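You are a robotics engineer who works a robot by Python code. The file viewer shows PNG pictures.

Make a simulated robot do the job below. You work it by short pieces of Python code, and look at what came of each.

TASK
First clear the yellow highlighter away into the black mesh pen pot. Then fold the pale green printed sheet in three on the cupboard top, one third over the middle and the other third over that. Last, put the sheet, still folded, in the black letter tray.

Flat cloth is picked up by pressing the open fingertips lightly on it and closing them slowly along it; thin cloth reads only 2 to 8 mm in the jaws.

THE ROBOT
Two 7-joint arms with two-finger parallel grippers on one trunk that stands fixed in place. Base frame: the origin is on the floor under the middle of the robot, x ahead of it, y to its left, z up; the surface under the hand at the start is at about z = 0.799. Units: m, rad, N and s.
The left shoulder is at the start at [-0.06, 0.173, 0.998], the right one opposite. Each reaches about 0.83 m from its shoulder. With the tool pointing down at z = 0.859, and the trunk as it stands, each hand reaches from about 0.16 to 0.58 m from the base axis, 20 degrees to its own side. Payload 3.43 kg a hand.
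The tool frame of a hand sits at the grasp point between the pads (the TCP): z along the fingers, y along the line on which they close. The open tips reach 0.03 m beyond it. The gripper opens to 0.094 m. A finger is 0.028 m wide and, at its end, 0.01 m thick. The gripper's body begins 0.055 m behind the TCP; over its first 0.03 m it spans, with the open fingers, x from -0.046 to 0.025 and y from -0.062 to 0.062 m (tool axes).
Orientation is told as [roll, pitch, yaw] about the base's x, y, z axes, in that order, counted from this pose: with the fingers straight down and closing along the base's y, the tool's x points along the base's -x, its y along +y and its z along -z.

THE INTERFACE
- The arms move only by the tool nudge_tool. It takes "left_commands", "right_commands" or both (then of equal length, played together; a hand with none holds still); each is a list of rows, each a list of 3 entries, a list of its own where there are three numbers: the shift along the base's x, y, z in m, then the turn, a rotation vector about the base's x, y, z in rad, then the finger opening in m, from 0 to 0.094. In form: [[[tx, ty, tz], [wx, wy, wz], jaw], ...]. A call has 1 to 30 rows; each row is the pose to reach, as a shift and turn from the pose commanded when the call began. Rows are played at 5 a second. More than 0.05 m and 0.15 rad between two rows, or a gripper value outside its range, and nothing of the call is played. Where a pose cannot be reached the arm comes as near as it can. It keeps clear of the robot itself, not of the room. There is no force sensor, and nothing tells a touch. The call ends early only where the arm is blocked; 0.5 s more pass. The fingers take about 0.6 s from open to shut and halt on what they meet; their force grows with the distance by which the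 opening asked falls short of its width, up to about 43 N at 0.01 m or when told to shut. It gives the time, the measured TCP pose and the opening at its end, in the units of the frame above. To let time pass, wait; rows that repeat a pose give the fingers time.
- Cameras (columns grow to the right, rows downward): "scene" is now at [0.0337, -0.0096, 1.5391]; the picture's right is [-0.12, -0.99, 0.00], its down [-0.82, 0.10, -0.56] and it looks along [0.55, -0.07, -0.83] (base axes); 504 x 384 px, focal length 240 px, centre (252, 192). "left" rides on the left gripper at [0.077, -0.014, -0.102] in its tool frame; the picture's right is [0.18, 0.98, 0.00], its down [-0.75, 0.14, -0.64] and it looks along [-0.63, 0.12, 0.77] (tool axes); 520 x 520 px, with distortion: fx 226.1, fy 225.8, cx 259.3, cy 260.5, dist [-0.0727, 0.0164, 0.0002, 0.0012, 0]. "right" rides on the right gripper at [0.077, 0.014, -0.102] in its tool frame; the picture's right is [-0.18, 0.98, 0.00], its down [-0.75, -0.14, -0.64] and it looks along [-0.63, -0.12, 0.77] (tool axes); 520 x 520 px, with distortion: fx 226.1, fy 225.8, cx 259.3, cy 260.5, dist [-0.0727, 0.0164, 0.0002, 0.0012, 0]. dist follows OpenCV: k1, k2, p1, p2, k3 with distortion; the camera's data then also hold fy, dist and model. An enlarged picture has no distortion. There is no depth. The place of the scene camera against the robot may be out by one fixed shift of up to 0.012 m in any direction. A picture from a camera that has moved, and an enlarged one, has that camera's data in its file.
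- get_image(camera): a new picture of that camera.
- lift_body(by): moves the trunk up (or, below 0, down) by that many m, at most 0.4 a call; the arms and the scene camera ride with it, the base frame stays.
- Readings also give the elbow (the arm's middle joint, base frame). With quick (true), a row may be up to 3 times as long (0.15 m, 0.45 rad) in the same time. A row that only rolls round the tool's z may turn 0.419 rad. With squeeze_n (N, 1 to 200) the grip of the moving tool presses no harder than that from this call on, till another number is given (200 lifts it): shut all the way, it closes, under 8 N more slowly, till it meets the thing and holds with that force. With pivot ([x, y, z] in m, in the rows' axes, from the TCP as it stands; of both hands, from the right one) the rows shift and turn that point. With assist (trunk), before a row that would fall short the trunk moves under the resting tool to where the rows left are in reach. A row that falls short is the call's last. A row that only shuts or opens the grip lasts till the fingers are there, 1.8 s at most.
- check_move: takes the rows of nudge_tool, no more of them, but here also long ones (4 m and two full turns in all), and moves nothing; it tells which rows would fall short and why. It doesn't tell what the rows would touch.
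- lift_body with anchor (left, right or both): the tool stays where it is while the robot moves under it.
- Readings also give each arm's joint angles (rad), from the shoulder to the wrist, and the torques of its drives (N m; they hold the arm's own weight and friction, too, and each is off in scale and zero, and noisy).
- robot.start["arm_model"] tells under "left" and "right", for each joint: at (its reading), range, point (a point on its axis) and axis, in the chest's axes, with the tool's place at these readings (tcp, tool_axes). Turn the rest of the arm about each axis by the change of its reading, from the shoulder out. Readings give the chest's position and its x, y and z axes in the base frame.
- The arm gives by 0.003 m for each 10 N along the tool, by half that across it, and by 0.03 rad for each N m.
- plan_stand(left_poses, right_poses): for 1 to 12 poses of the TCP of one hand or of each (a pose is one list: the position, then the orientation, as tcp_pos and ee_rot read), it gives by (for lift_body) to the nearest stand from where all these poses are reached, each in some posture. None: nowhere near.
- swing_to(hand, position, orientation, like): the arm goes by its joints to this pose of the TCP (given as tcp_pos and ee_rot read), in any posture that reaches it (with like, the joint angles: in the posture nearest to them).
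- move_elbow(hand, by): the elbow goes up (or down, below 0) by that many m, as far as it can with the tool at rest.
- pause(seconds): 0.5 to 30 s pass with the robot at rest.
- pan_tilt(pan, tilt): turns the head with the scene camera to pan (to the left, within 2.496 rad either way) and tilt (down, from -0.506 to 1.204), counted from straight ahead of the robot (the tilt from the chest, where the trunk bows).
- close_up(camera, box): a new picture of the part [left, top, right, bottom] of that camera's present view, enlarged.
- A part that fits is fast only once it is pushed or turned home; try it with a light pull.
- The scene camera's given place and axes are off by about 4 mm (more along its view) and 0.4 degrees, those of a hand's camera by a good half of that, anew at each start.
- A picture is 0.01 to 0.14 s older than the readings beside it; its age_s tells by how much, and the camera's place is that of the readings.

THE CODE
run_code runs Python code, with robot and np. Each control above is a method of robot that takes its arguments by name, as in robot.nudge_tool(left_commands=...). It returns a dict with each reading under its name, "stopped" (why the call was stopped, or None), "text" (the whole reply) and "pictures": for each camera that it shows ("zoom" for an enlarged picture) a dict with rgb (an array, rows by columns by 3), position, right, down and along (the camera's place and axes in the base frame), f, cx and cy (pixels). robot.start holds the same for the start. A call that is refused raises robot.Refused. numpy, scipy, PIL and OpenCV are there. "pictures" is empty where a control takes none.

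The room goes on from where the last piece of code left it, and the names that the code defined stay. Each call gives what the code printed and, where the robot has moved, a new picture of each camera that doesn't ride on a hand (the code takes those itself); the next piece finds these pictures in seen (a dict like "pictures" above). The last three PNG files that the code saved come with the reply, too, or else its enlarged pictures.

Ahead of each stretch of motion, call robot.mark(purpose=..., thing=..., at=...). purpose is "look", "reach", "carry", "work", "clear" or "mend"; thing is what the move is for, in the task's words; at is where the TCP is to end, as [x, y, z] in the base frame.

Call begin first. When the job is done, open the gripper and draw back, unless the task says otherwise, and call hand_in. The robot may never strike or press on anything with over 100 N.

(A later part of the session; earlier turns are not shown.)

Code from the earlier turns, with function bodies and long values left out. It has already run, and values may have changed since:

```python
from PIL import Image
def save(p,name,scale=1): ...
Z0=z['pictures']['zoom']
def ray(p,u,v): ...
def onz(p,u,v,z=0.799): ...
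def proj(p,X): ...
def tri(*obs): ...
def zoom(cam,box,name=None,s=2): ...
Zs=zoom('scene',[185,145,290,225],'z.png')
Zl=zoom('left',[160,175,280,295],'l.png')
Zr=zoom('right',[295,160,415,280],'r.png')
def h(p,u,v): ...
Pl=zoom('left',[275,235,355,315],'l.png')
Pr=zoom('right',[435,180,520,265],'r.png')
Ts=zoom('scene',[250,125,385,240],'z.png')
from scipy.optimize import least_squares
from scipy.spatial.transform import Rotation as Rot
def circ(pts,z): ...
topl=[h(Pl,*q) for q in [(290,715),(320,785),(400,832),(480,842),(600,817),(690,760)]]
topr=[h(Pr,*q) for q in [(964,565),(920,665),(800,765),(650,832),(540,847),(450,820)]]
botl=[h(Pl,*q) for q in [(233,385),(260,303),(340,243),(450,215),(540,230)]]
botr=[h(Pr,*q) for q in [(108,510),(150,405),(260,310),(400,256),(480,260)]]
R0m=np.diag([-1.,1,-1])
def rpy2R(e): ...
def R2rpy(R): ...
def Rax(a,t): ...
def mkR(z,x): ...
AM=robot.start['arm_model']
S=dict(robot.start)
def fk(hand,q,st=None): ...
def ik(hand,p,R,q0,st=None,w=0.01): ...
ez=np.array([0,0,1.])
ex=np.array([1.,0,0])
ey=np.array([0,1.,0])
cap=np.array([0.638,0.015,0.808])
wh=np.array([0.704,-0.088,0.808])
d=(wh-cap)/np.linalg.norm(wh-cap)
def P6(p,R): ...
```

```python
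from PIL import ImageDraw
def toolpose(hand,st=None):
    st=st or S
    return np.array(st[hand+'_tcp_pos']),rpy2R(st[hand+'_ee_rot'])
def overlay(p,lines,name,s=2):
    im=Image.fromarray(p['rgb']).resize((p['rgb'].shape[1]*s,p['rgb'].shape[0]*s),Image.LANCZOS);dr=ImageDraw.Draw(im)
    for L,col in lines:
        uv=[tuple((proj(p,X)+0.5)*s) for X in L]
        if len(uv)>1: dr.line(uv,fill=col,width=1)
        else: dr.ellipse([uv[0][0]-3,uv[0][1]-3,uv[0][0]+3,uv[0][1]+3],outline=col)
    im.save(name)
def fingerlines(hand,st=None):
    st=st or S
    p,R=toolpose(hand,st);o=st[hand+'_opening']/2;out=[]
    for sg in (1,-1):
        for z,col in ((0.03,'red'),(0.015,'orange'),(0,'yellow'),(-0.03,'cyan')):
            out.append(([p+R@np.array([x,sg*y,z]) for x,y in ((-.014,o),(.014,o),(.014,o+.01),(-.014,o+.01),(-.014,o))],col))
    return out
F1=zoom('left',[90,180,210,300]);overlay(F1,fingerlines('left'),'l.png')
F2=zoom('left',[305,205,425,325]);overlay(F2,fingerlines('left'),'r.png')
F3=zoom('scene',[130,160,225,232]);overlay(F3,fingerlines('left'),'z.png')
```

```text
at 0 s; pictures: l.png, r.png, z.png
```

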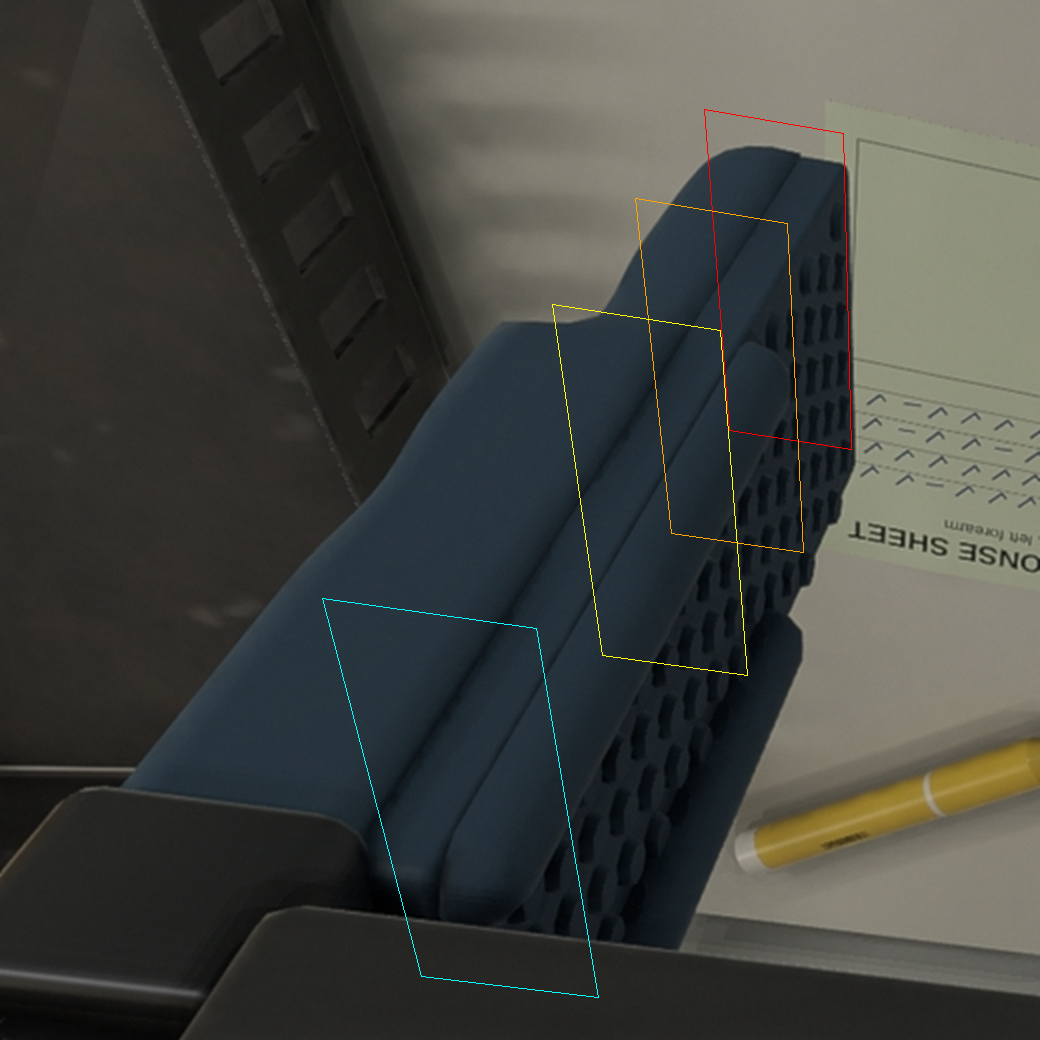

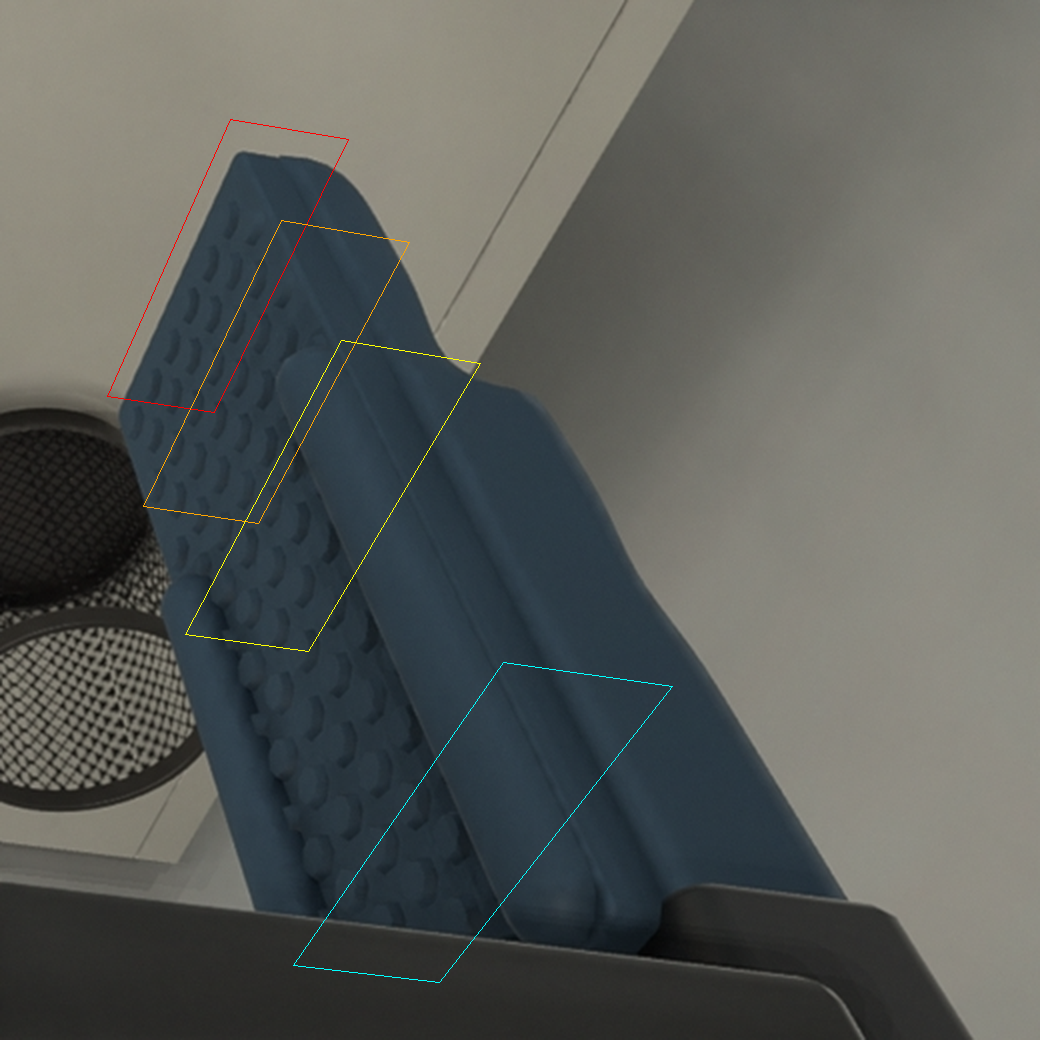

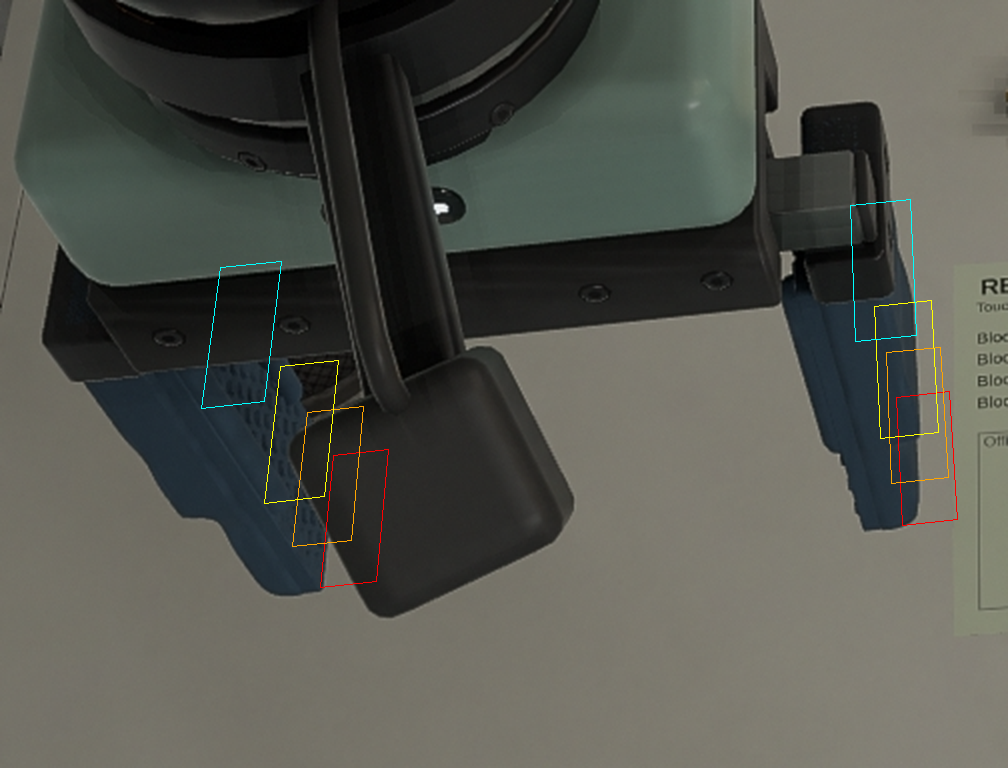

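```python
from scipy.spatial.transform import Slerp
from scipy.interpolate import CubicSpline, PchipInterpolator
CMD={hd:[*toolpose(hd),0.094] for hd in ('left','right')}
def ease(t): return t*t*(3-2*t)
def path(start,wps,step=0.035,rstep=0.11,n=None):
    """smooth way through waypoints (p,R,jaw); eased at both ends"""
    W=[start]+list(wps)
    rv=[Rot.from_matrix(b[1]@a[1].T).as_rotvec() for a,b in zip(W[:-1],W[1:])]
    c=[max(np.linalg.norm(np.array(b[0])-a[0])/step,np.linalg.norm(r)/rstep,0.3) for a,b,r in zip(W[:-1],W[1:],rv)]
    s=np.r_[0,np.cumsum(c)]
    P=PchipInterpolator(s,np.array([w[0] for w in W]));J=PchipInterpolator(s,[w[2] for w in W])
    SL=Slerp(s,Rot.from_matrix([w[1] for w in W]))
    n=n or max(2,int(np.ceil(s[-1]*1.15))+1)
    t=np.arange(1,n+1)/n; a=min(0.3,3/n)
    u=np.where(t<a,t*t/(2*a),np.where(t>1-a,1-a-(1-t)**2/(2*a),t-a/2))/(1-a)
    return [(P(x),SL(x).as_matrix(),float(np.clip(J(x),0,.094))) for x in np.clip(u*s[-1],0,s[-1])]
def rows(hand,poses,base=None):
    p0,Rr0,_=base or CMD[hand]
    return [[[float(v) for v in np.array(p)-p0],[float(v) for v in Rot.from_matrix(R@Rr0.T).as_rotvec()],float(j)] for p,R,j in poses]
def check(left=None,right=None):
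    kw={}
    if left: kw['left_commands']=rows('left',left)
    if right: kw['right_commands']=rows('right',right)
    return robot.check_move(**kw)['text']
def rep(hd):
    p,R=toolpose(hd); c=CMD[hd]
    print(hd,'tcp',p,'err mm',np.round((p-c[0])*1000,1),'rot err',Rot.from_matrix(R@c[1].T).as_rotvec(),'open',S[hd+'_opening'],'\n   q',S[hd+'_joint angles'],'tau',S[hd+'_joint torques'])
def go(left=None,right=None,quiet=False,**kw):
    n=max(len(left or []),len(right or []))
    if left: left=list(left)+[left[-1]]*(n-len(left))
    if right: right=list(right)+[right[-1]]*(n-len(right))
    k=int(np.ceil(n/30)); m=int(np.ceil(n/k))
    for i in range(0,n,m):
        a=dict(kw)
        if left: a['left_commands']=rows('left',left[i:i+m])
        if right: a['right_commands']=rows('right',right[i:i+m])
        r=robot.nudge_tool(**a); S.update({k_:v for k_,v in r.items() if k_!='pictures'})
        for hd,pp in (('left',left),('right',right)):
            if pp: e=pp[i:i+m][-1]; CMD[hd]=[np.array(e[0],float),e[1],e[2]]
        extra=[l for l in r['text'].split('\n') if not l.startswith(('left_','right_','time','trunk travel','chest','head'))]
        if r['stopped'] or extra: print('NOTE',r['stopped'],extra)
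        if r['stopped']: break
    if not quiet:
        print('t',S['time'],'chest',S['chest position'])
        for hd,pp in (('left',left),('right',right)):
            if pp: rep(hd)
    return r
cap=np.array([0.638,0.012,0.808]);wh=np.array([0.704,-0.092,0.808]);d=(wh-cap)/np.linalg.norm(wh-cap)
A=np.radians(52);Rg=Rax(d,np.radians(6))@mkR(-np.cos(A)*ez+np.sin(A)*d,d)
def lowest(p,R,o):
    return min((p+R@np.array([x,y,0.03]))[2] for x in (-.014,.014) for y in (-o/2-.008,o/2+.008))
gp=cap+d*0.028
pg=gp-Rg@np.array([-0.009,0,0.024]); print(pg,lowest(pg,Rg,.04))
pre=pg+np.array([0,0,0.06])-d*0.04
W=[(np.array([0.47,0.07,1.03]),Slerp([0,1],Rot.from_matrix([CMD['left'][1],Rg]))(0.6).as_matrix(),0.07),(pre,Rg,0.05)]
pa=path(CMD['left'],W);print(len(pa))
print(check(left=pa+[(pg,Rg,.04)]))
dt=Rg.T@d
for yaw in (0,30,50):
    u=np.array([np.cos(np.radians(yaw)),np.sin(np.radians(yaw)),0])
    Rp=mkR(-np.sin(A)*ez+np.cos(A)*u,-ez)
    pp=np.array([0.578,0.272,0.90])-Rp@np.array([-0.009,0,0.024])
    print(yaw,Rp@dt,check(left=[W[0],W[1],(pg,Rg,.04),(pg+[-.03,0.03,.12],Rg,0),(pp+[0,0,.12],Rp,0),(pp,Rp,0)]))
```

```text
[ 0.6439 -0.0016  0.8297] 0.7974810003831914
25
every row is in reach
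0 [ 0. -0. -1.] every row is in reach
30 [ 0.  0. -1.] every row is in reach
50 [ 0.  0. -1.] every row is in reach
at 0 s; pictures: scene
```

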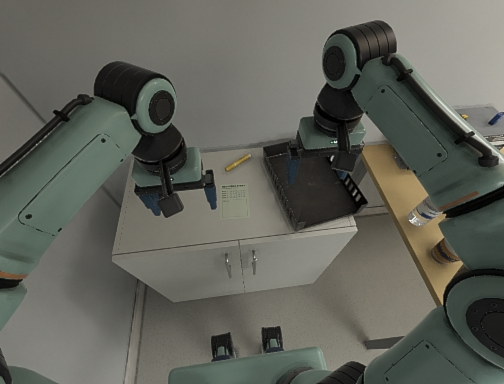

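```python
robot.mark(purpose='reach',thing='yellow highlighter',at=[float(v) for v in pg])
go(left=pa)
L1=robot.get_image(camera='left')['pictures']['left']
overlay(L1,[([cap,wh],'red'),([gp],'cyan')],'l.png')
uv=proj(L1,gp+d*0.03);print(uv)
L1z=zoom('left',[int(uv[0]-80),int(uv[1]-80),int(uv[0]+80),int(uv[1]+80)]);overlay(L1z,[([cap,wh],'red'),([gp],'cyan')],'z.png')
```

```text
NOTE None ["left joints allow a turn about the tool's z of: [5.236, -1.571]"]
t 5.7 chest [-0.0884, -0.0003, 1.0024]
left tcp [0.6215 0.0333 0.8897] err mm [-1.   1.1 -0. ] rot err [ 0.0009 -0.0029 -0.0044] open 0.0499 
   q [-0.152, 0.963, -0.166, 0.941, 0.82, 0.7, 1.506] tau [-5.15, -18.1, 2.24, -6.56, 0.72, -0.19, -0.08]
[261.9324 190.5665]
at 6 s; pictures: scene, l.png, z.png
```

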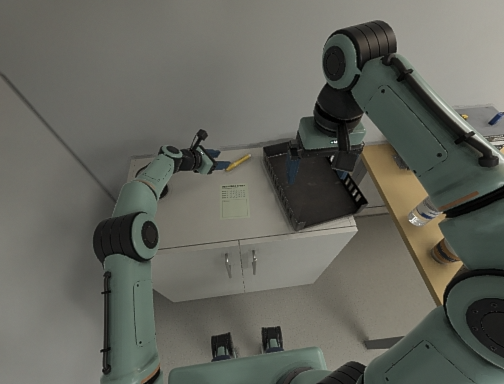

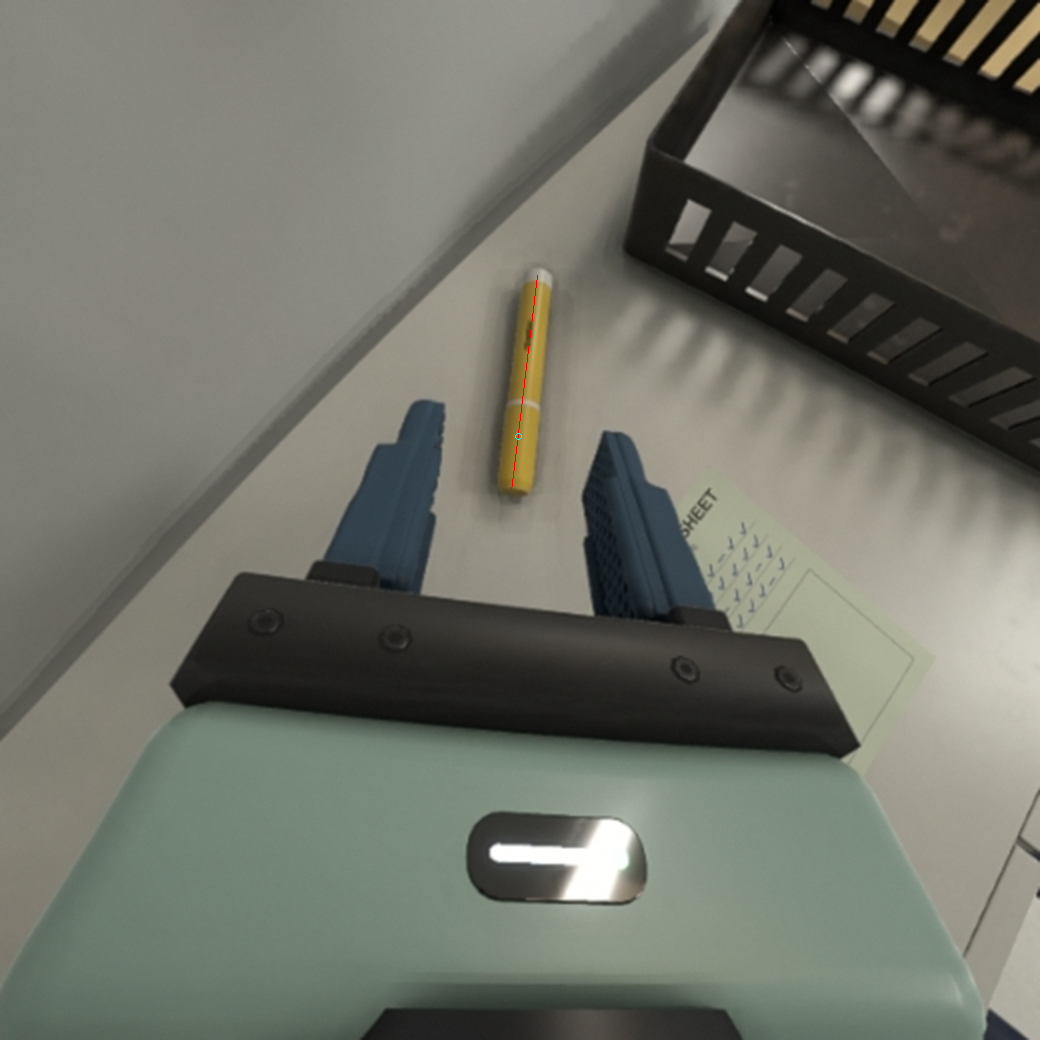

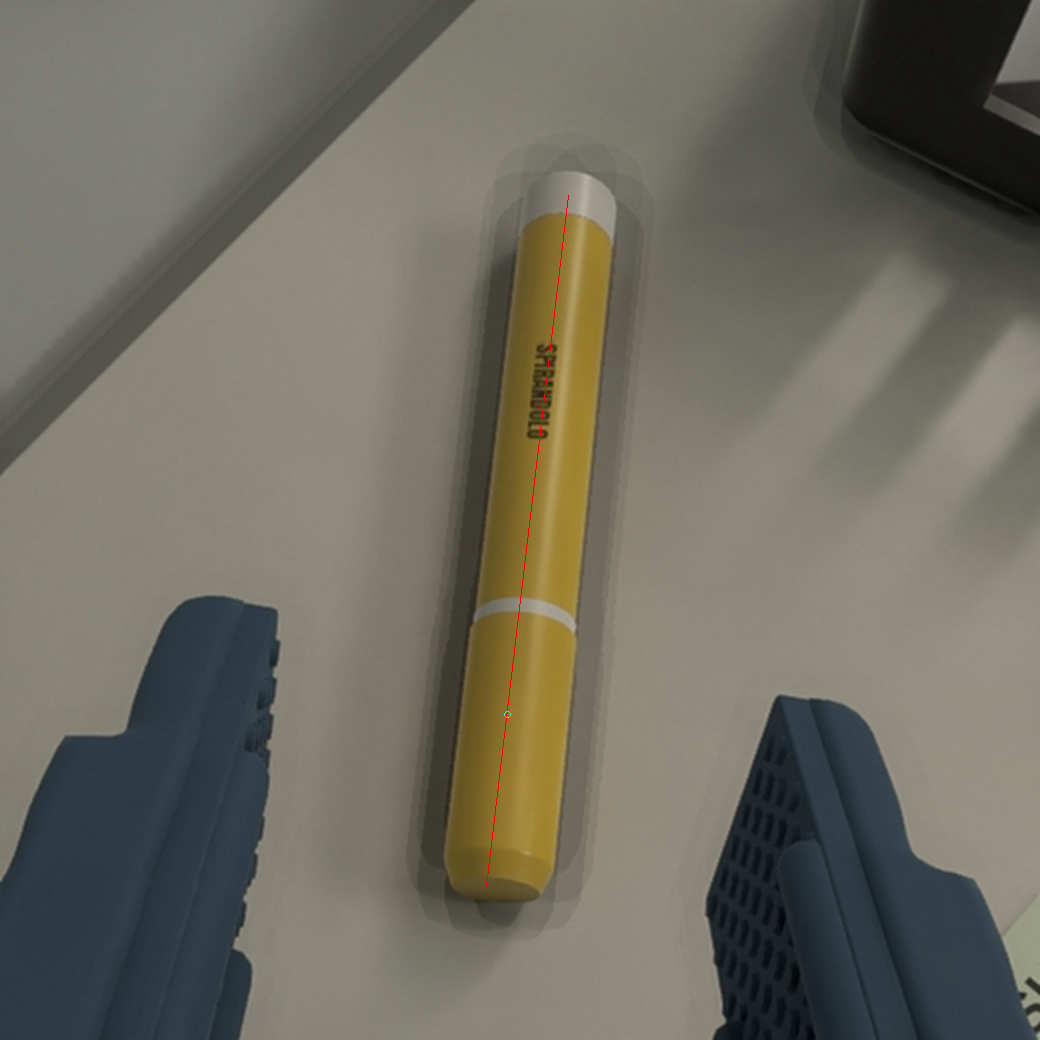

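```python
L1s=zoom('left',[340,225,480,365],'l.png')
Zs2=zoom('scene',[110,130,270,250],'z.png')
```

```text
at 6 s; pictures: l.png, z.png
```

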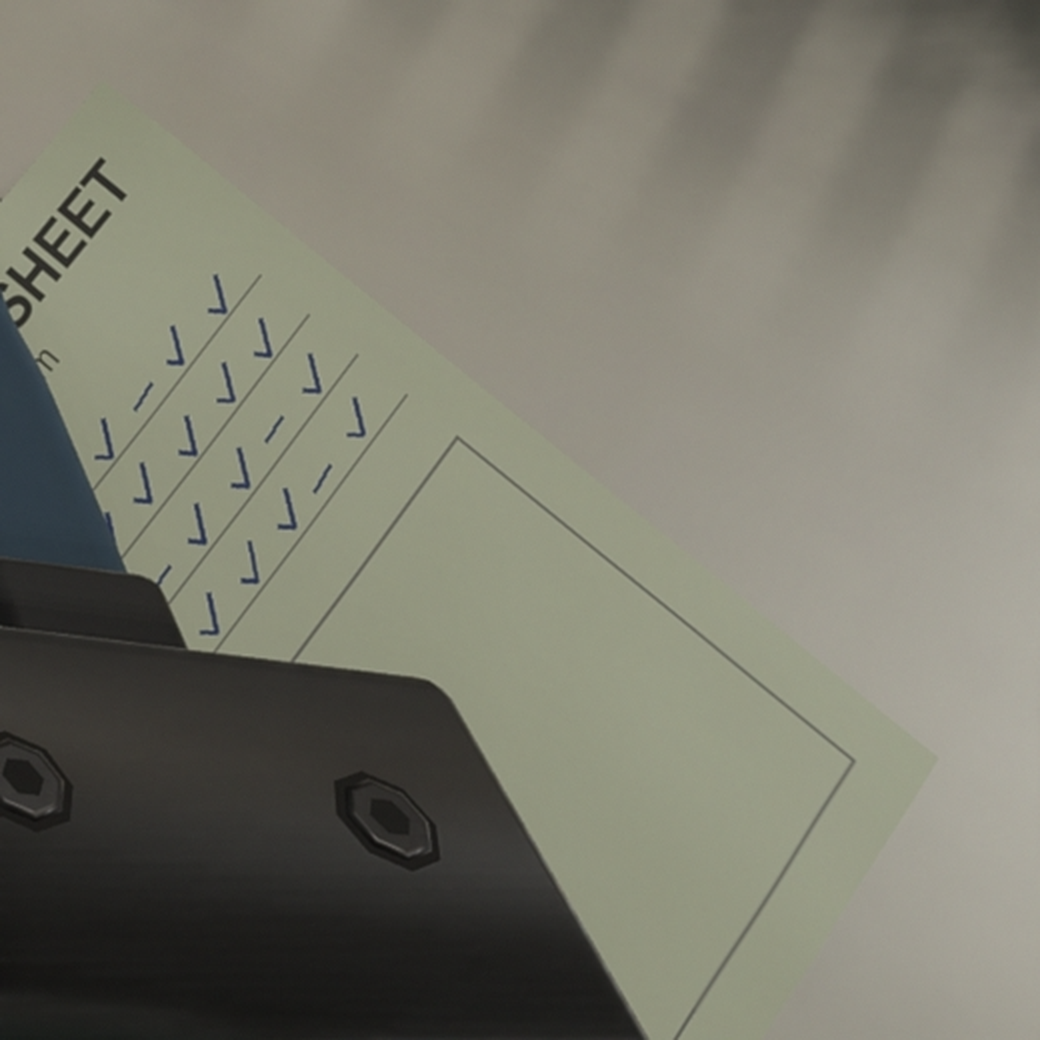

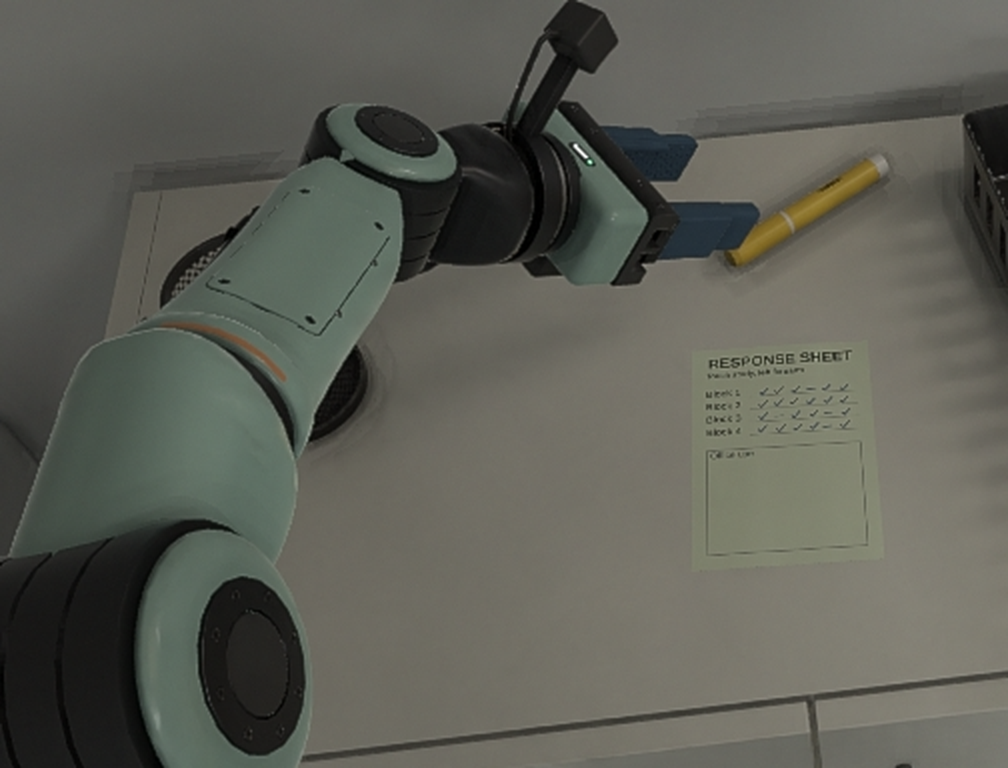

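```python
print(tri(h(L1s,938,758),h(Zl,219,121)),tri(h(L1s,938,758),h(Zr,267,127)))
print(tri(h(L1s,855,761),h(Zl,253,161)),tri(h(L1s,855,761),h(Zr,299,158)))
print(tri(h(L1s,457,437),h(Zr,282,404)))
for z in (.797,.799,.801): 
    a=onz(*h(L1s,938,758),z);b=onz(*h(L1s,104,83),z);print(z,a,b,np.linalg.norm(a-b))
print(onz(*h(L1z,495,888),.808),onz(*h(L1z,571,196),.808),np.linalg.norm(onz(*h(L1z,474,615),.808)-onz(*h(L1z,576,626),.808)))
```

```text
(array([ 0.423 , -0.057 ,  0.8005]), [0.0003, 0.0003]) (array([ 0.4212, -0.0556,  0.7996]), [0.0019, 0.0019])
(array([ 0.4321, -0.0491,  0.8004]), [0.0001, 0.0001]) (array([ 0.4306, -0.0476,  0.7998]), [0.002, 0.002])
(array([ 0.4986, -0.051 ,  0.8008]), [0.0016, 0.0016])
0.797 [ 0.42   -0.0587  0.797 ] [ 0.5682 -0.0667  0.797 ] 0.1483863303288625
0.799 [ 0.4217 -0.0576  0.799 ] [ 0.5685 -0.0655  0.799 ] 0.1470174527428028
0.801 [ 0.4234 -0.0565  0.801 ] [ 0.5689 -0.0644  0.801 ] 0.1456485751567432
[0.6368 0.0114 0.808 ] [ 0.7034 -0.0921  0.808 ] 0.016223242143519546
at 6 s; pictures: none, as the robot has not moved
```

```python
pg=np.array([0.6435,-0.0025,0.8325]);print(lowest(pg,Rg,.034))
pth=path(CMD['left'],[(pg+[0,0,0.015]-d*0.004,Rg,0.036),(pg,Rg,0.034)],step=0.02)
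go(left=pth)
go(left=[(pg,Rg,0.0)],squeeze_n=25)
L2=robot.get_image(camera='left')['pictures']['left'];save(L2,'l.png',2)
```

```text
0.8005464086224601
NOTE None ["left joints allow a turn about the tool's z of: [5.061, -1.396]"]
t 7.5 chest [-0.0884, -0.0003, 1.0024]
left tcp [ 0.6439 -0.0018  0.8319] err mm [ 0.4  0.7 -0.6] rot err [ 0.0017  0.0001 -0.0036] open 0.0335 
   q [-0.155, 1.203, -0.176, 0.67, 0.806, 0.707, 1.574] tau [-5.8, -19.13, 1.66, -6.61, 0.63, -0.11, -0.06]
NOTE None ["left joints allow a turn about the tool's z of: [5.061, -1.396]"]
t 8.5 chest [-0.0884, -0.0003, 1.0024]
left tcp [ 0.6439 -0.0018  0.8318] err mm [ 0.4  0.7 -0.7] rot err [ 0.0017  0.0001 -0.0036] open 0.0154 
   q [-0.155, 1.203, -0.176, 0.67, 0.806, 0.707, 1.573] tau [-6.01, -19.63, 1.72, -6.36, 0.67, -0.17, -0.01]
at 9 s; pictures: scene, l.png
```

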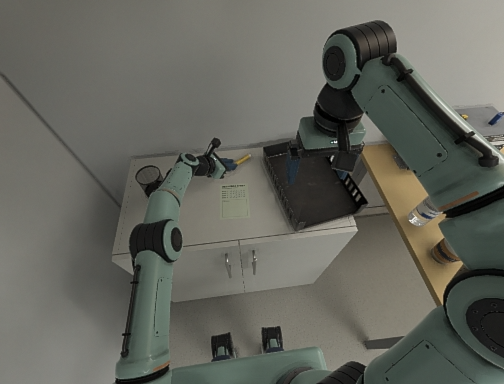

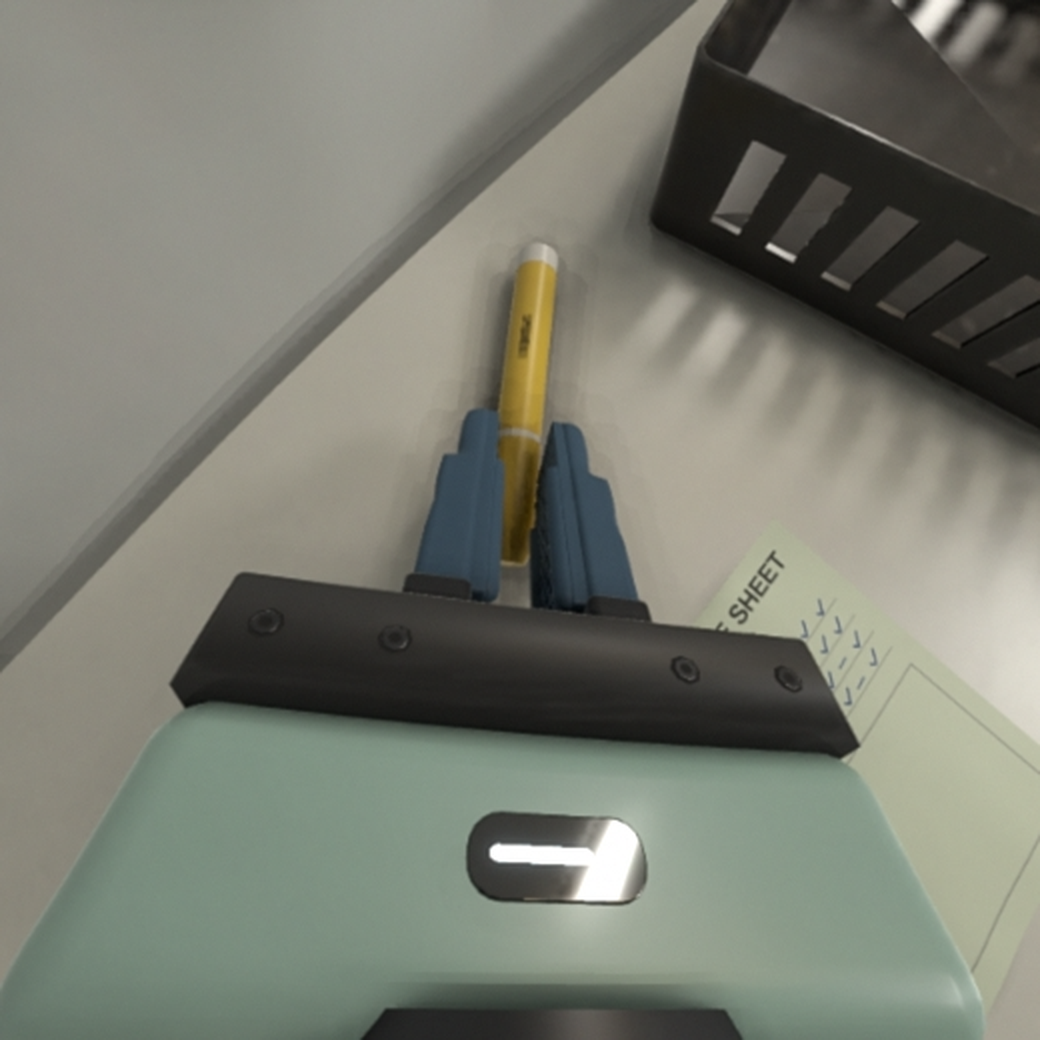

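```python
p_,R_=toolpose('left');tipT=R_.T@(np.array([0.7034,-0.0921,0.807])-p_);print(tipT)
yaw=np.radians(35);u=np.array([np.cos(yaw),np.sin(yaw),0]);Rp=mkR(-np.sin(A)*ez+np.cos(A)*u,-ez)
pot=np.array([0.578,0.271,0.0])
def attip(t,R): return np.array(t)-R@tipT
SLp=Slerp([0,1],Rot.from_matrix([Rg,Rp]))
W=[(pg+[-0.008,0.008,0.05],Rg,0),(np.array([0.585,0.12,1.01]),SLp(0.55).as_matrix(),0),(attip(pot+[0,0,0.925],Rp),Rp,0)]
pth=path(CMD['left'],W)
print(len(pth),check(left=pth))
tp=np.array([p+R@tipT for p,R,j in pth]);print(tp[::2])
robot.mark(purpose='carry',thing='yellow highlighter',at=[float(v) for v in attip(pot+[0,0,0.806],Rp)])
go(left=pth)
L3=robot.get_image(camera='left')['pictures']['left']
ring=lambda c,r,z:[[c[0]+r*np.cos(t),c[1]+r*np.sin(t),z] for t in np.linspace(0,2*np.pi,40)]
p_,R_=toolpose('left')
overlay(L3,[(ring(pot,.041,.897),'red'),(ring(pot,.041,.8),'red'),([p_+R_@tipT],'cyan')],'l.png')
```

```text
[0.0471 0.0004 0.1005]
24 every row is in reach
[[ 0.7025 -0.0919  0.8137]
 [ 0.6956 -0.085   0.8567]
 [ 0.6763 -0.0709  0.8795]
 [ 0.6572 -0.0493  0.896 ]
 [ 0.6391 -0.0213  0.9072]
 [ 0.6228  0.0119  0.9139]
 [ 0.6088  0.049   0.9164]
 [ 0.5976  0.0893  0.9163]
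 [ 0.5888  0.1338  0.9174]
 [ 0.5826  0.1819  0.9197]
 [ 0.579   0.2323  0.9227]
 [ 0.578   0.2667  0.9247]]
NOTE None ["left joints allow a turn about the tool's z of: [4.014, -2.967]"]
t 13.8 chest [-0.089, 0.001, 1.0014]
left tcp [0.5585 0.2559 1.0324] err mm [ 0.6 -0.6 -0.8] rot err [-0.0001  0.0015 -0.0023] open 0.0001 
   q [-0.642, 0.621, -0.833, 1.197, -0.335, 0.775, 0.749] tau [-3.73, -12.42, -0.66, -6.25, -0.28, -0.66, -0.04]
at 14 s; pictures: scene, l.png
```

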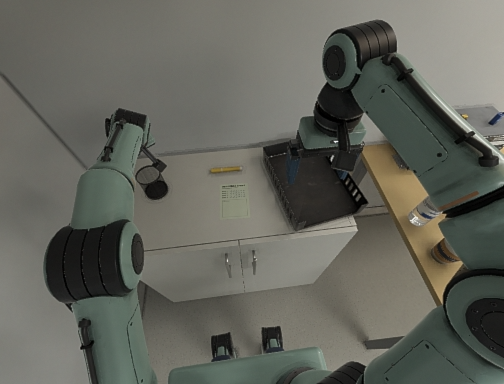

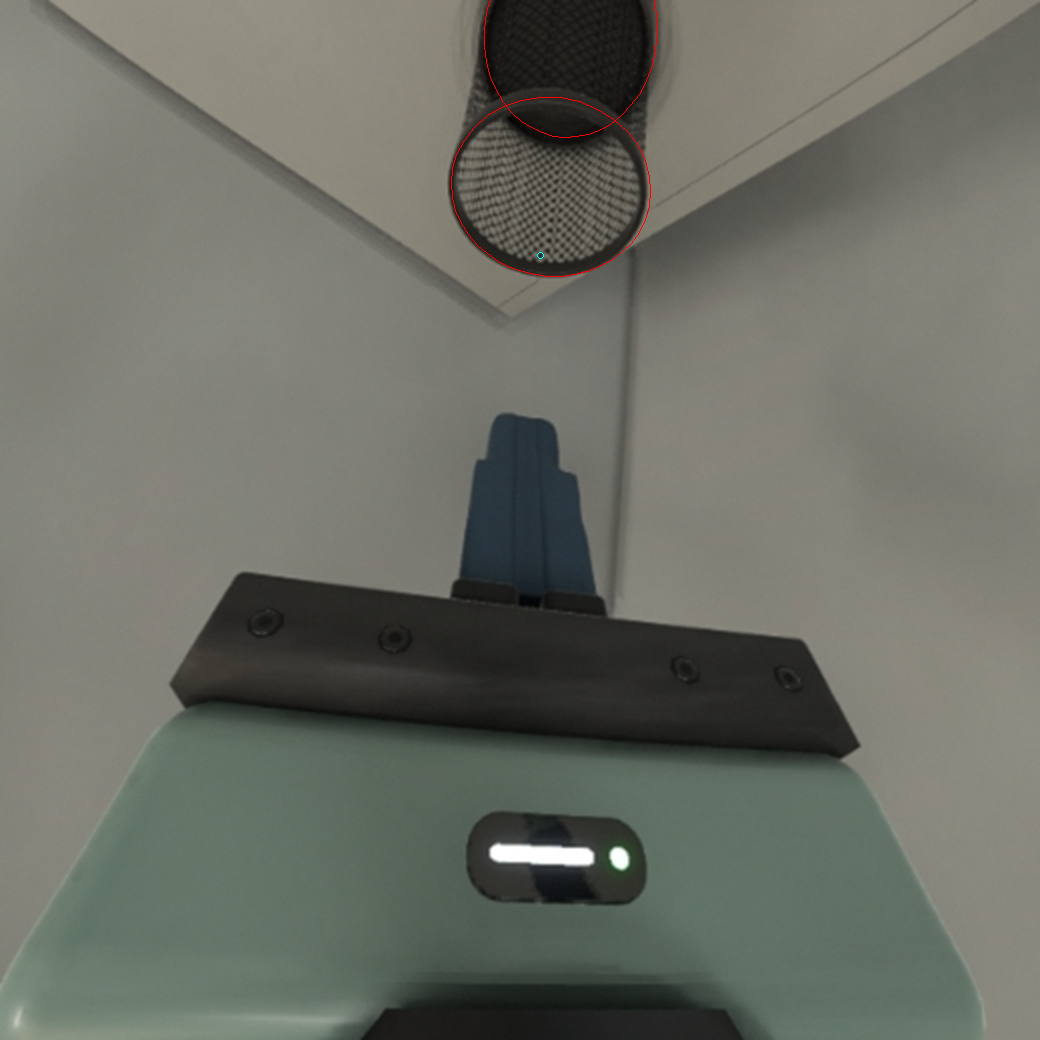

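```python
Zs3=zoom('scene',[185,145,290,225],'z.png')
Zr3=zoom('right',[295,160,415,280],'r.png')
overlay(L2,fingerlines('left',{'left_tcp_pos':[0.6439,-0.0018,0.8318],'left_ee_rot':R2rpy(Rg),'left_opening':0.0154}),'l.png',3)
im=Image.open('l.png').crop((560,500,1060,1000)).resize((1000,1000));im.save('l.png')
```

```text
at 14 s; pictures: z.png, r.png, l.png
```

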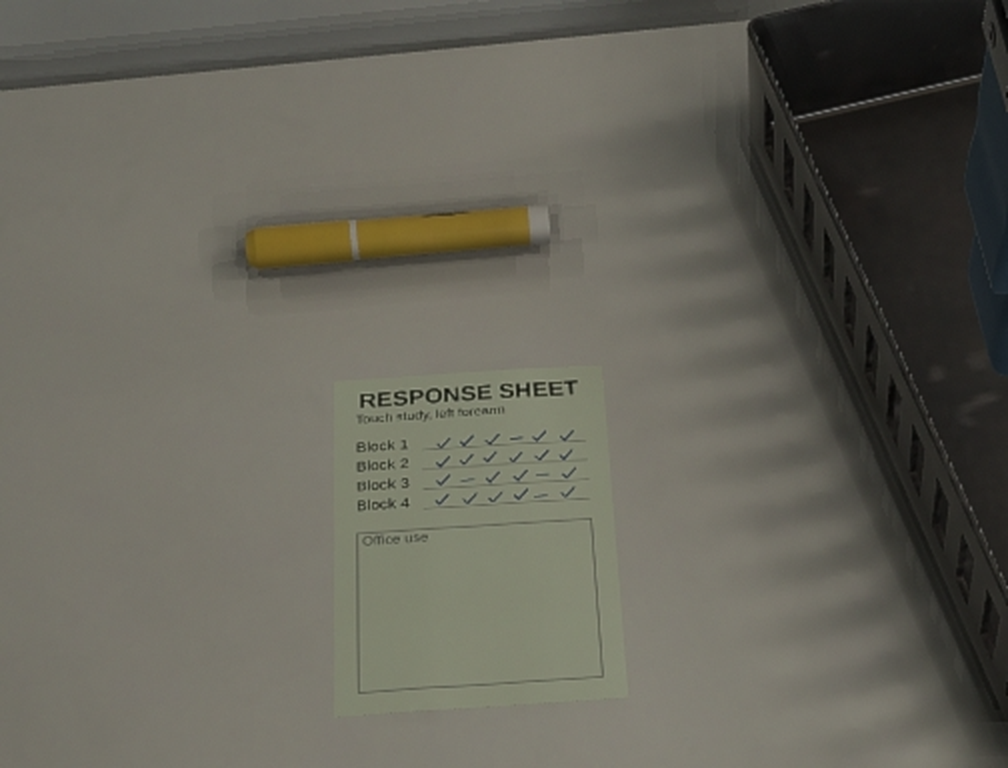

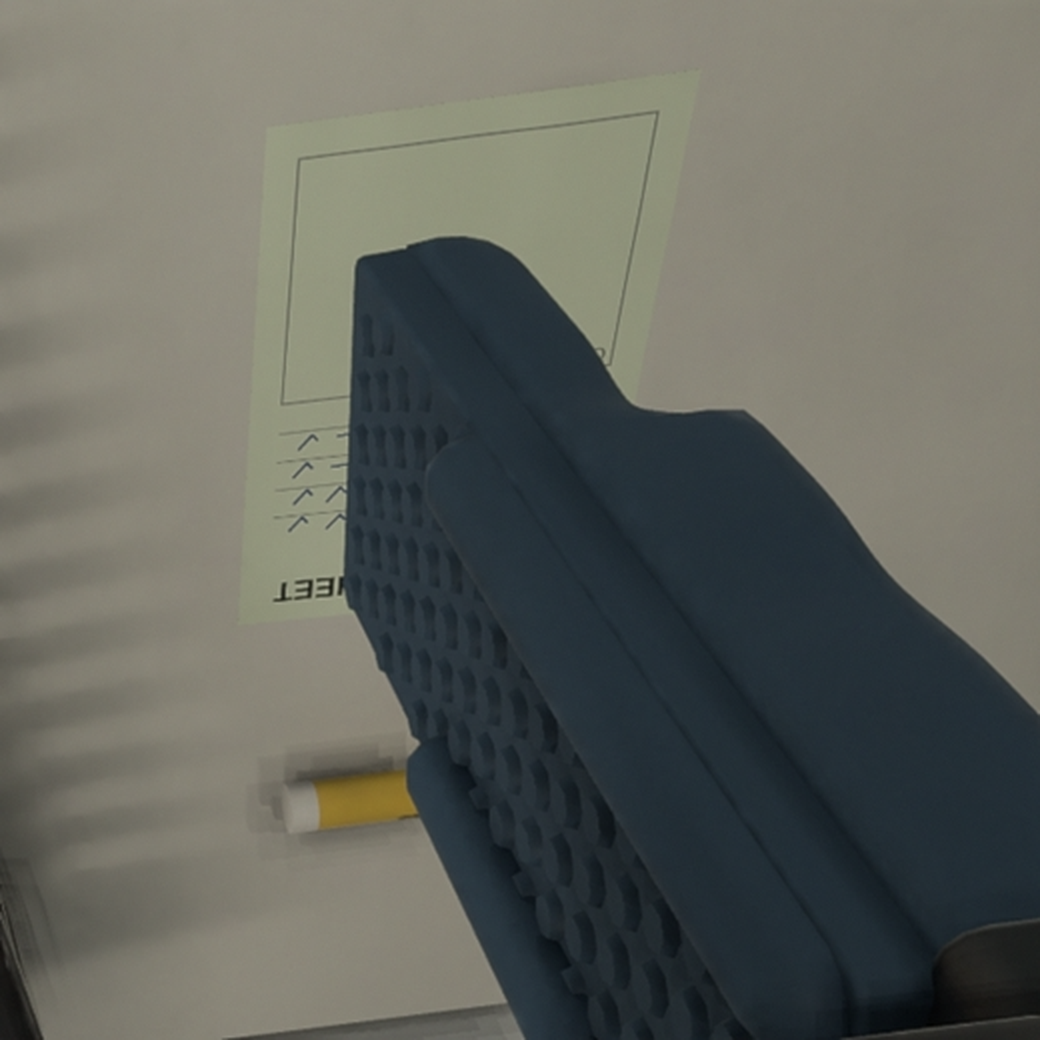

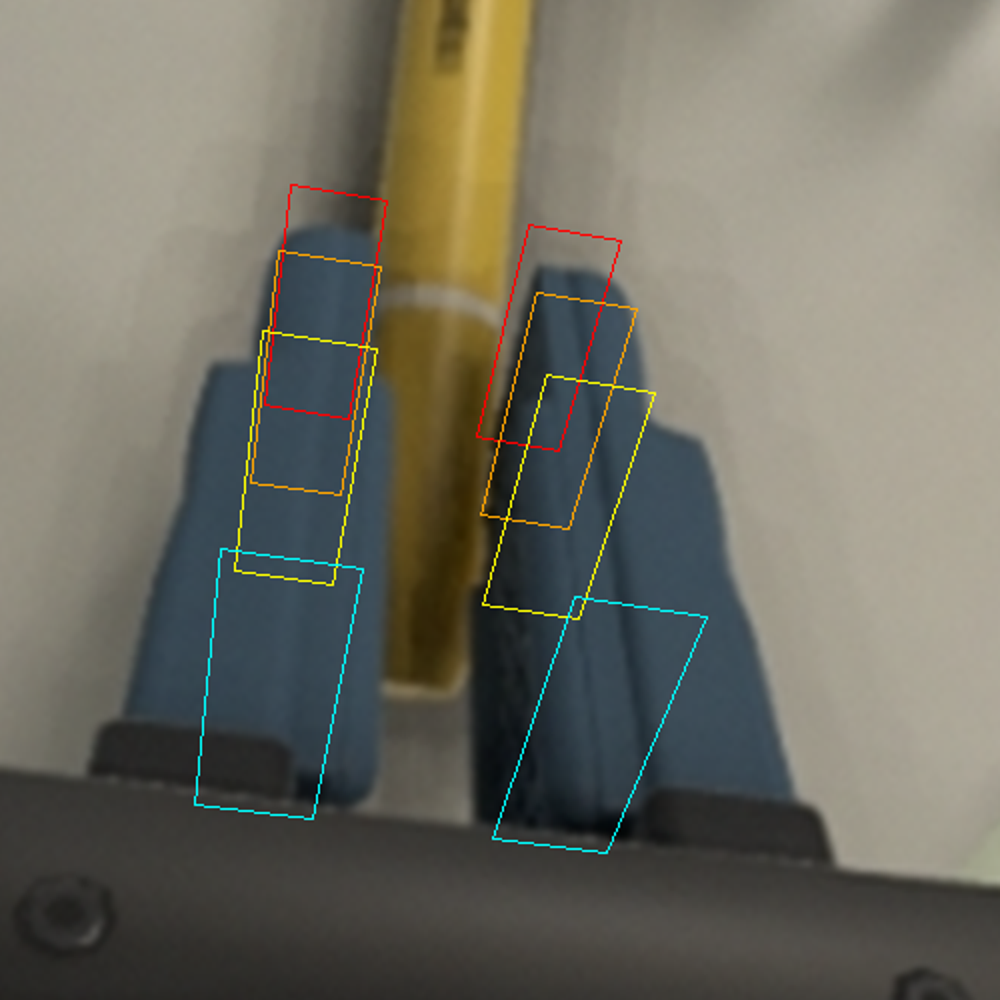

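```python
def totool(pic,st,hand,shift):
    p,R=toolpose(hand,st);q=dict(pic)
    q['position']=R.T@(pic['position']-p)-np.array([0,shift,0])
    for k in('right','down','along'):q[k]=R.T@pic[k]
    return q
st0=robot.start; st1={'left_tcp_pos':[0.6215,0.0333,0.8897],'left_ee_rot':R2rpy(Rot.from_rotvec([0.0009,-0.0029,-0.0044]).as_matrix()@Rg)}
a1=totool(F1,st0,'left',-0.047);a2=totool(F2,st0,'left',0.047);b1=totool(L1z,st1,'left',-.025);b2=totool(L1z,st1,'left',.025)
print(a1['position'],b1['position'],a1['along'],b1['along'])
print('+x corner',tri(h(a1,846,165),h(a2,240,153)),tri(h(b1,277,610),h(b2,780,696)))
print('-x corner',tri(h(a1,855,465),h(a2,120,410)),tri(h(a1,855,465),h(b2,707,912)))
print('step',tri(h(a1,503,323),h(a2,520,392)),tri(h(b1,64,737),h(b2,974,880)))
off=np.array([0.001,-0.007,0])
cap=onz(*h(Zs3,246,249),.807)+off;wh=onz(*h(Zs3,549,224),.807)+off;print(cap,wh,np.linalg.norm(cap-wh))
for x in (0.56,0.58,0.6,0.62,0.64):
    print(x,check(left=[(np.array([x,0.05,0.83]),Rax(ez,np.pi/2)@R0m,0.03)]))
Fz=zoom('left',[220,190,310,280]);overlay(Fz,fingerlines('left'),'l.png')
```

```text
[ 0.0767  0.0339 -0.1013] [ 0.077   0.0114 -0.1018] [-0.6322  0.1158  0.7661] [-0.6311  0.1186  0.7667]
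+x corner (array([0.0128, 0.0008, 0.0273]), [0.0001, 0.0001]) (array([0.0145, 0.0005, 0.0243]), [0.0, 0.0])
-x corner (array([-0.0139,  0.0008,  0.0278]), [0.0001, 0.0001]) (array([-0.0135,  0.0011,  0.026 ]), [0.0006, 0.0006])
step (array([ 0.0266, -0.0027, -0.0228]), [0.0, 0.0]) (array([ 0.0361, -0.0045, -0.0375]), [0.0, 0.0])
[0.6401 0.0716 0.807 ] [ 0.6381 -0.0518  0.807 ] 0.12341296381975979
0.56 left hand would fall short: row 1 (row 1: the arm is stretched; short by 0.032 m and 0.122 rad; the last pose is in reach with the trunk moved by 0.05 m; with assist the robot looks for a place from which the rows are in reach)
0.58 left hand would fall short: row 1 (row 1: the arm is stretched; short by 0.082 m and 0.314 rad; the last pose is in reach with the trunk moved by 0.05 m; with assist the robot looks for a place from which the rows are in reach)
0.6 left hand would fall short: row 1 (row 1: the arm is stretched; short by 0.114 m and 0.454 rad; no clear posture reaches the last pose from here; it does with the tool turned by [0.0, -0.524, 0.0] rad about the base axes; with assist the robot looks for a place from which the rows are in reach)
0.62 left hand would fall short: row 1 (row 1: the arm is stretched; short by 0.139 m and 0.541 rad; no clear posture reaches the last pose from here; with assist the robot looks for a place from which the rows are in reach)
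0.64 left hand would fall short: row 1 (row 1: the arm is stretched; short by 0.16 m and 0.611 rad; no clear posture reaches the last pose from here; with assist the robot looks for a place from which the rows are in reach)
at 14 s; pictures: scene, l.png
```

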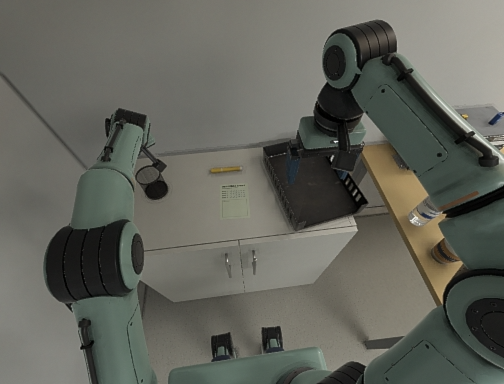

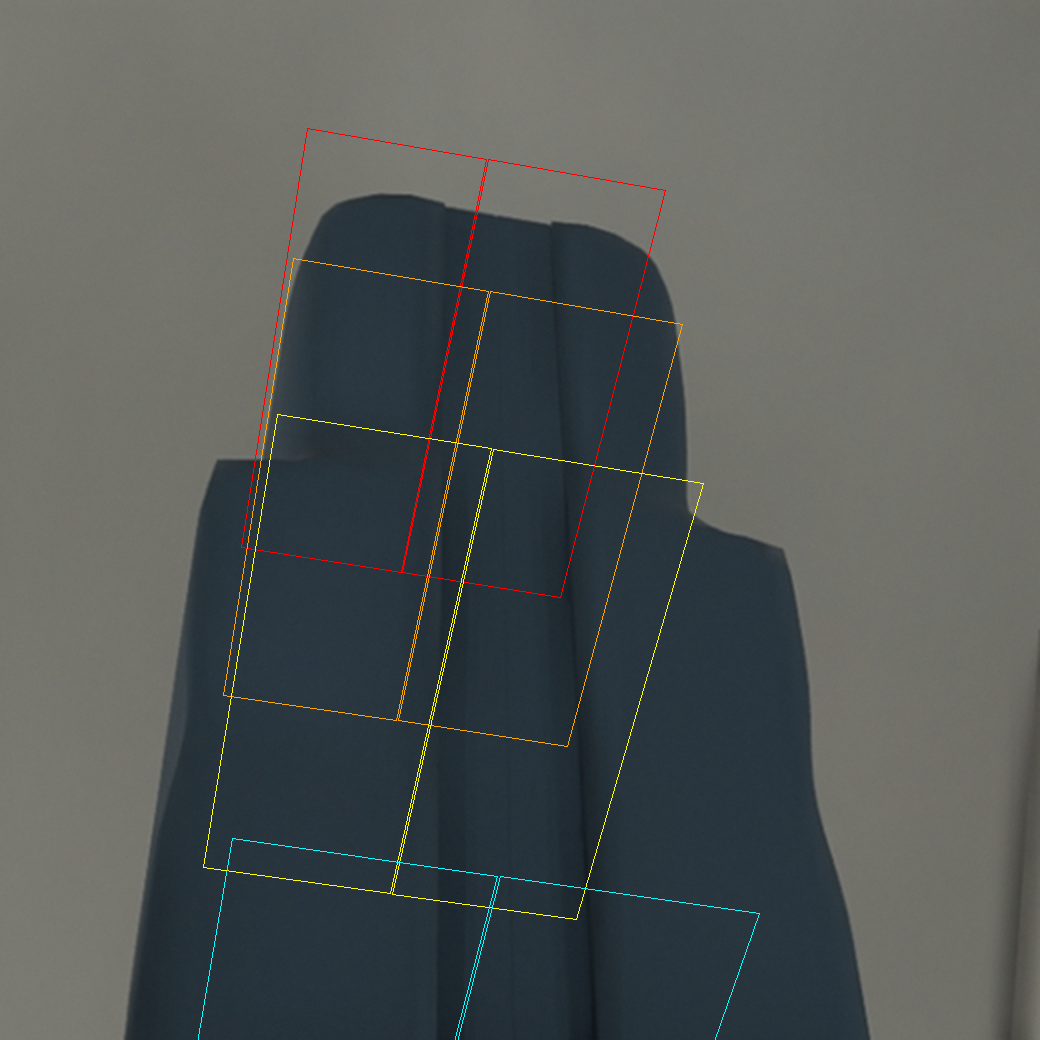

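```python
robot.mark(purpose='mend',thing='yellow highlighter',at=[0.635,0.05,0.826])
r=robot.lift_body(by=0.06);print(r['text']);S.update({k:v for k,v in r.items() if k!='pictures'})
for hd in CMD: CMD[hd]=[*toolpose(hd),CMD[hd][2]]
print(fk('left',S['left_joint angles'])[2][1])
d=(wh-cap)/np.linalg.norm(wh-cap)
for b in (8,10,12,14,16,18,20):
    Rg=Rax(d,np.radians(b))@mkR(-ez,d); pg=cap+d*0.022-Rg[:,2]*0.0225
    print(b,Rg[:,2],pg,check(left=[(pg+[-0.03,0,0.08],Rax(d,0.2)@Rg,.03),(pg,Rg,0.03)]))
```

```text
time: 15.3
left_tcp_pos: [0.5558, 0.2564, 1.0942]
left_ee_rot: [-0.002, -0.663, 0.608]
left_opening: 0.0001
left_joint angles: [-0.695, 0.567, -0.841, 1.447, -0.445, 0.679, 0.848]
left_joint torques: [-3.02, -10.33, -0.12, -6.63, -0.18, -0.52, -0.07]
left_elbow: [0.1643, 0.1621, 1.3282]
right_tcp_pos: [0.3113, -0.1791, 1.2386]
right_ee_rot: [0.001, 0.001, -0.002]
right_opening: 0.0939
right_joint angles: [-0.262, 0.021, 0.15, 1.466, -0.356, 1.724, 0.358]
right_joint torques: [-2.72, -5.23, 2.81, -4.94, -0.07, -0.01, 0.05]
right_elbow: [0.0407, -0.2691, 1.3653]
trunk travel left (down, up): [-0.335, 0.0]
chest position: [-0.0507, 0.0001, 1.0626]
chest axes: [[0.9978, 0.0, -0.067], [0.0, 1.0, 0.0], [0.067, 0.0, 0.9978]]
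head pan, tilt: [-0.122, 0.979]
[-0.0208  0.1735  1.0606]
8 [ 0.1392 -0.0022 -0.9903] [0.6366 0.0496 0.8293] left hand would fall short: row 2 (row 2: the arm is stretched; short by 0.022 m and 0.052 rad; no clear posture reaches the last pose from here; it does with the tool turned by [0.0, -0.524, 0.0] rad about the base axes; with assist the robot looks for a place from which the rows are in reach)
10 [ 0.1736 -0.0028 -0.9848] [0.6358 0.0496 0.8292] left hand would fall short: row 2 (row 2: the arm is stretched; short by 0.012 m and 0.017 rad; no clear posture reaches the last pose from here; it does with the tool turned by [0.0, -0.524, 0.0] rad about the base axes; with assist the robot looks for a place from which the rows are in reach)
12 [ 0.2079 -0.0034 -0.9781] [0.635  0.0496 0.829 ] left hand would fall short: row 2 (row 2: the arm is stretched; short by 0.004 m and 0.017 rad; no clear posture reaches the last pose from here; it does with the tool turned by [0.0, -0.262, 0.0] rad about the base axes; with assist the robot looks for a place from which the rows are in reach)
14 [ 0.2419 -0.0039 -0.9703] [0.6343 0.0496 0.8288] every row is in reach
16 [ 0.2756 -0.0044 -0.9613] [0.6335 0.0497 0.8286] every row is in reach
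18 [ 0.309  -0.005  -0.9511] [0.6328 0.0497 0.8284] every row is in reach
20 [ 0.342  -0.0055 -0.9397] [0.632  0.0497 0.8281] every row is in reach
at 15 s; pictures: scene
```

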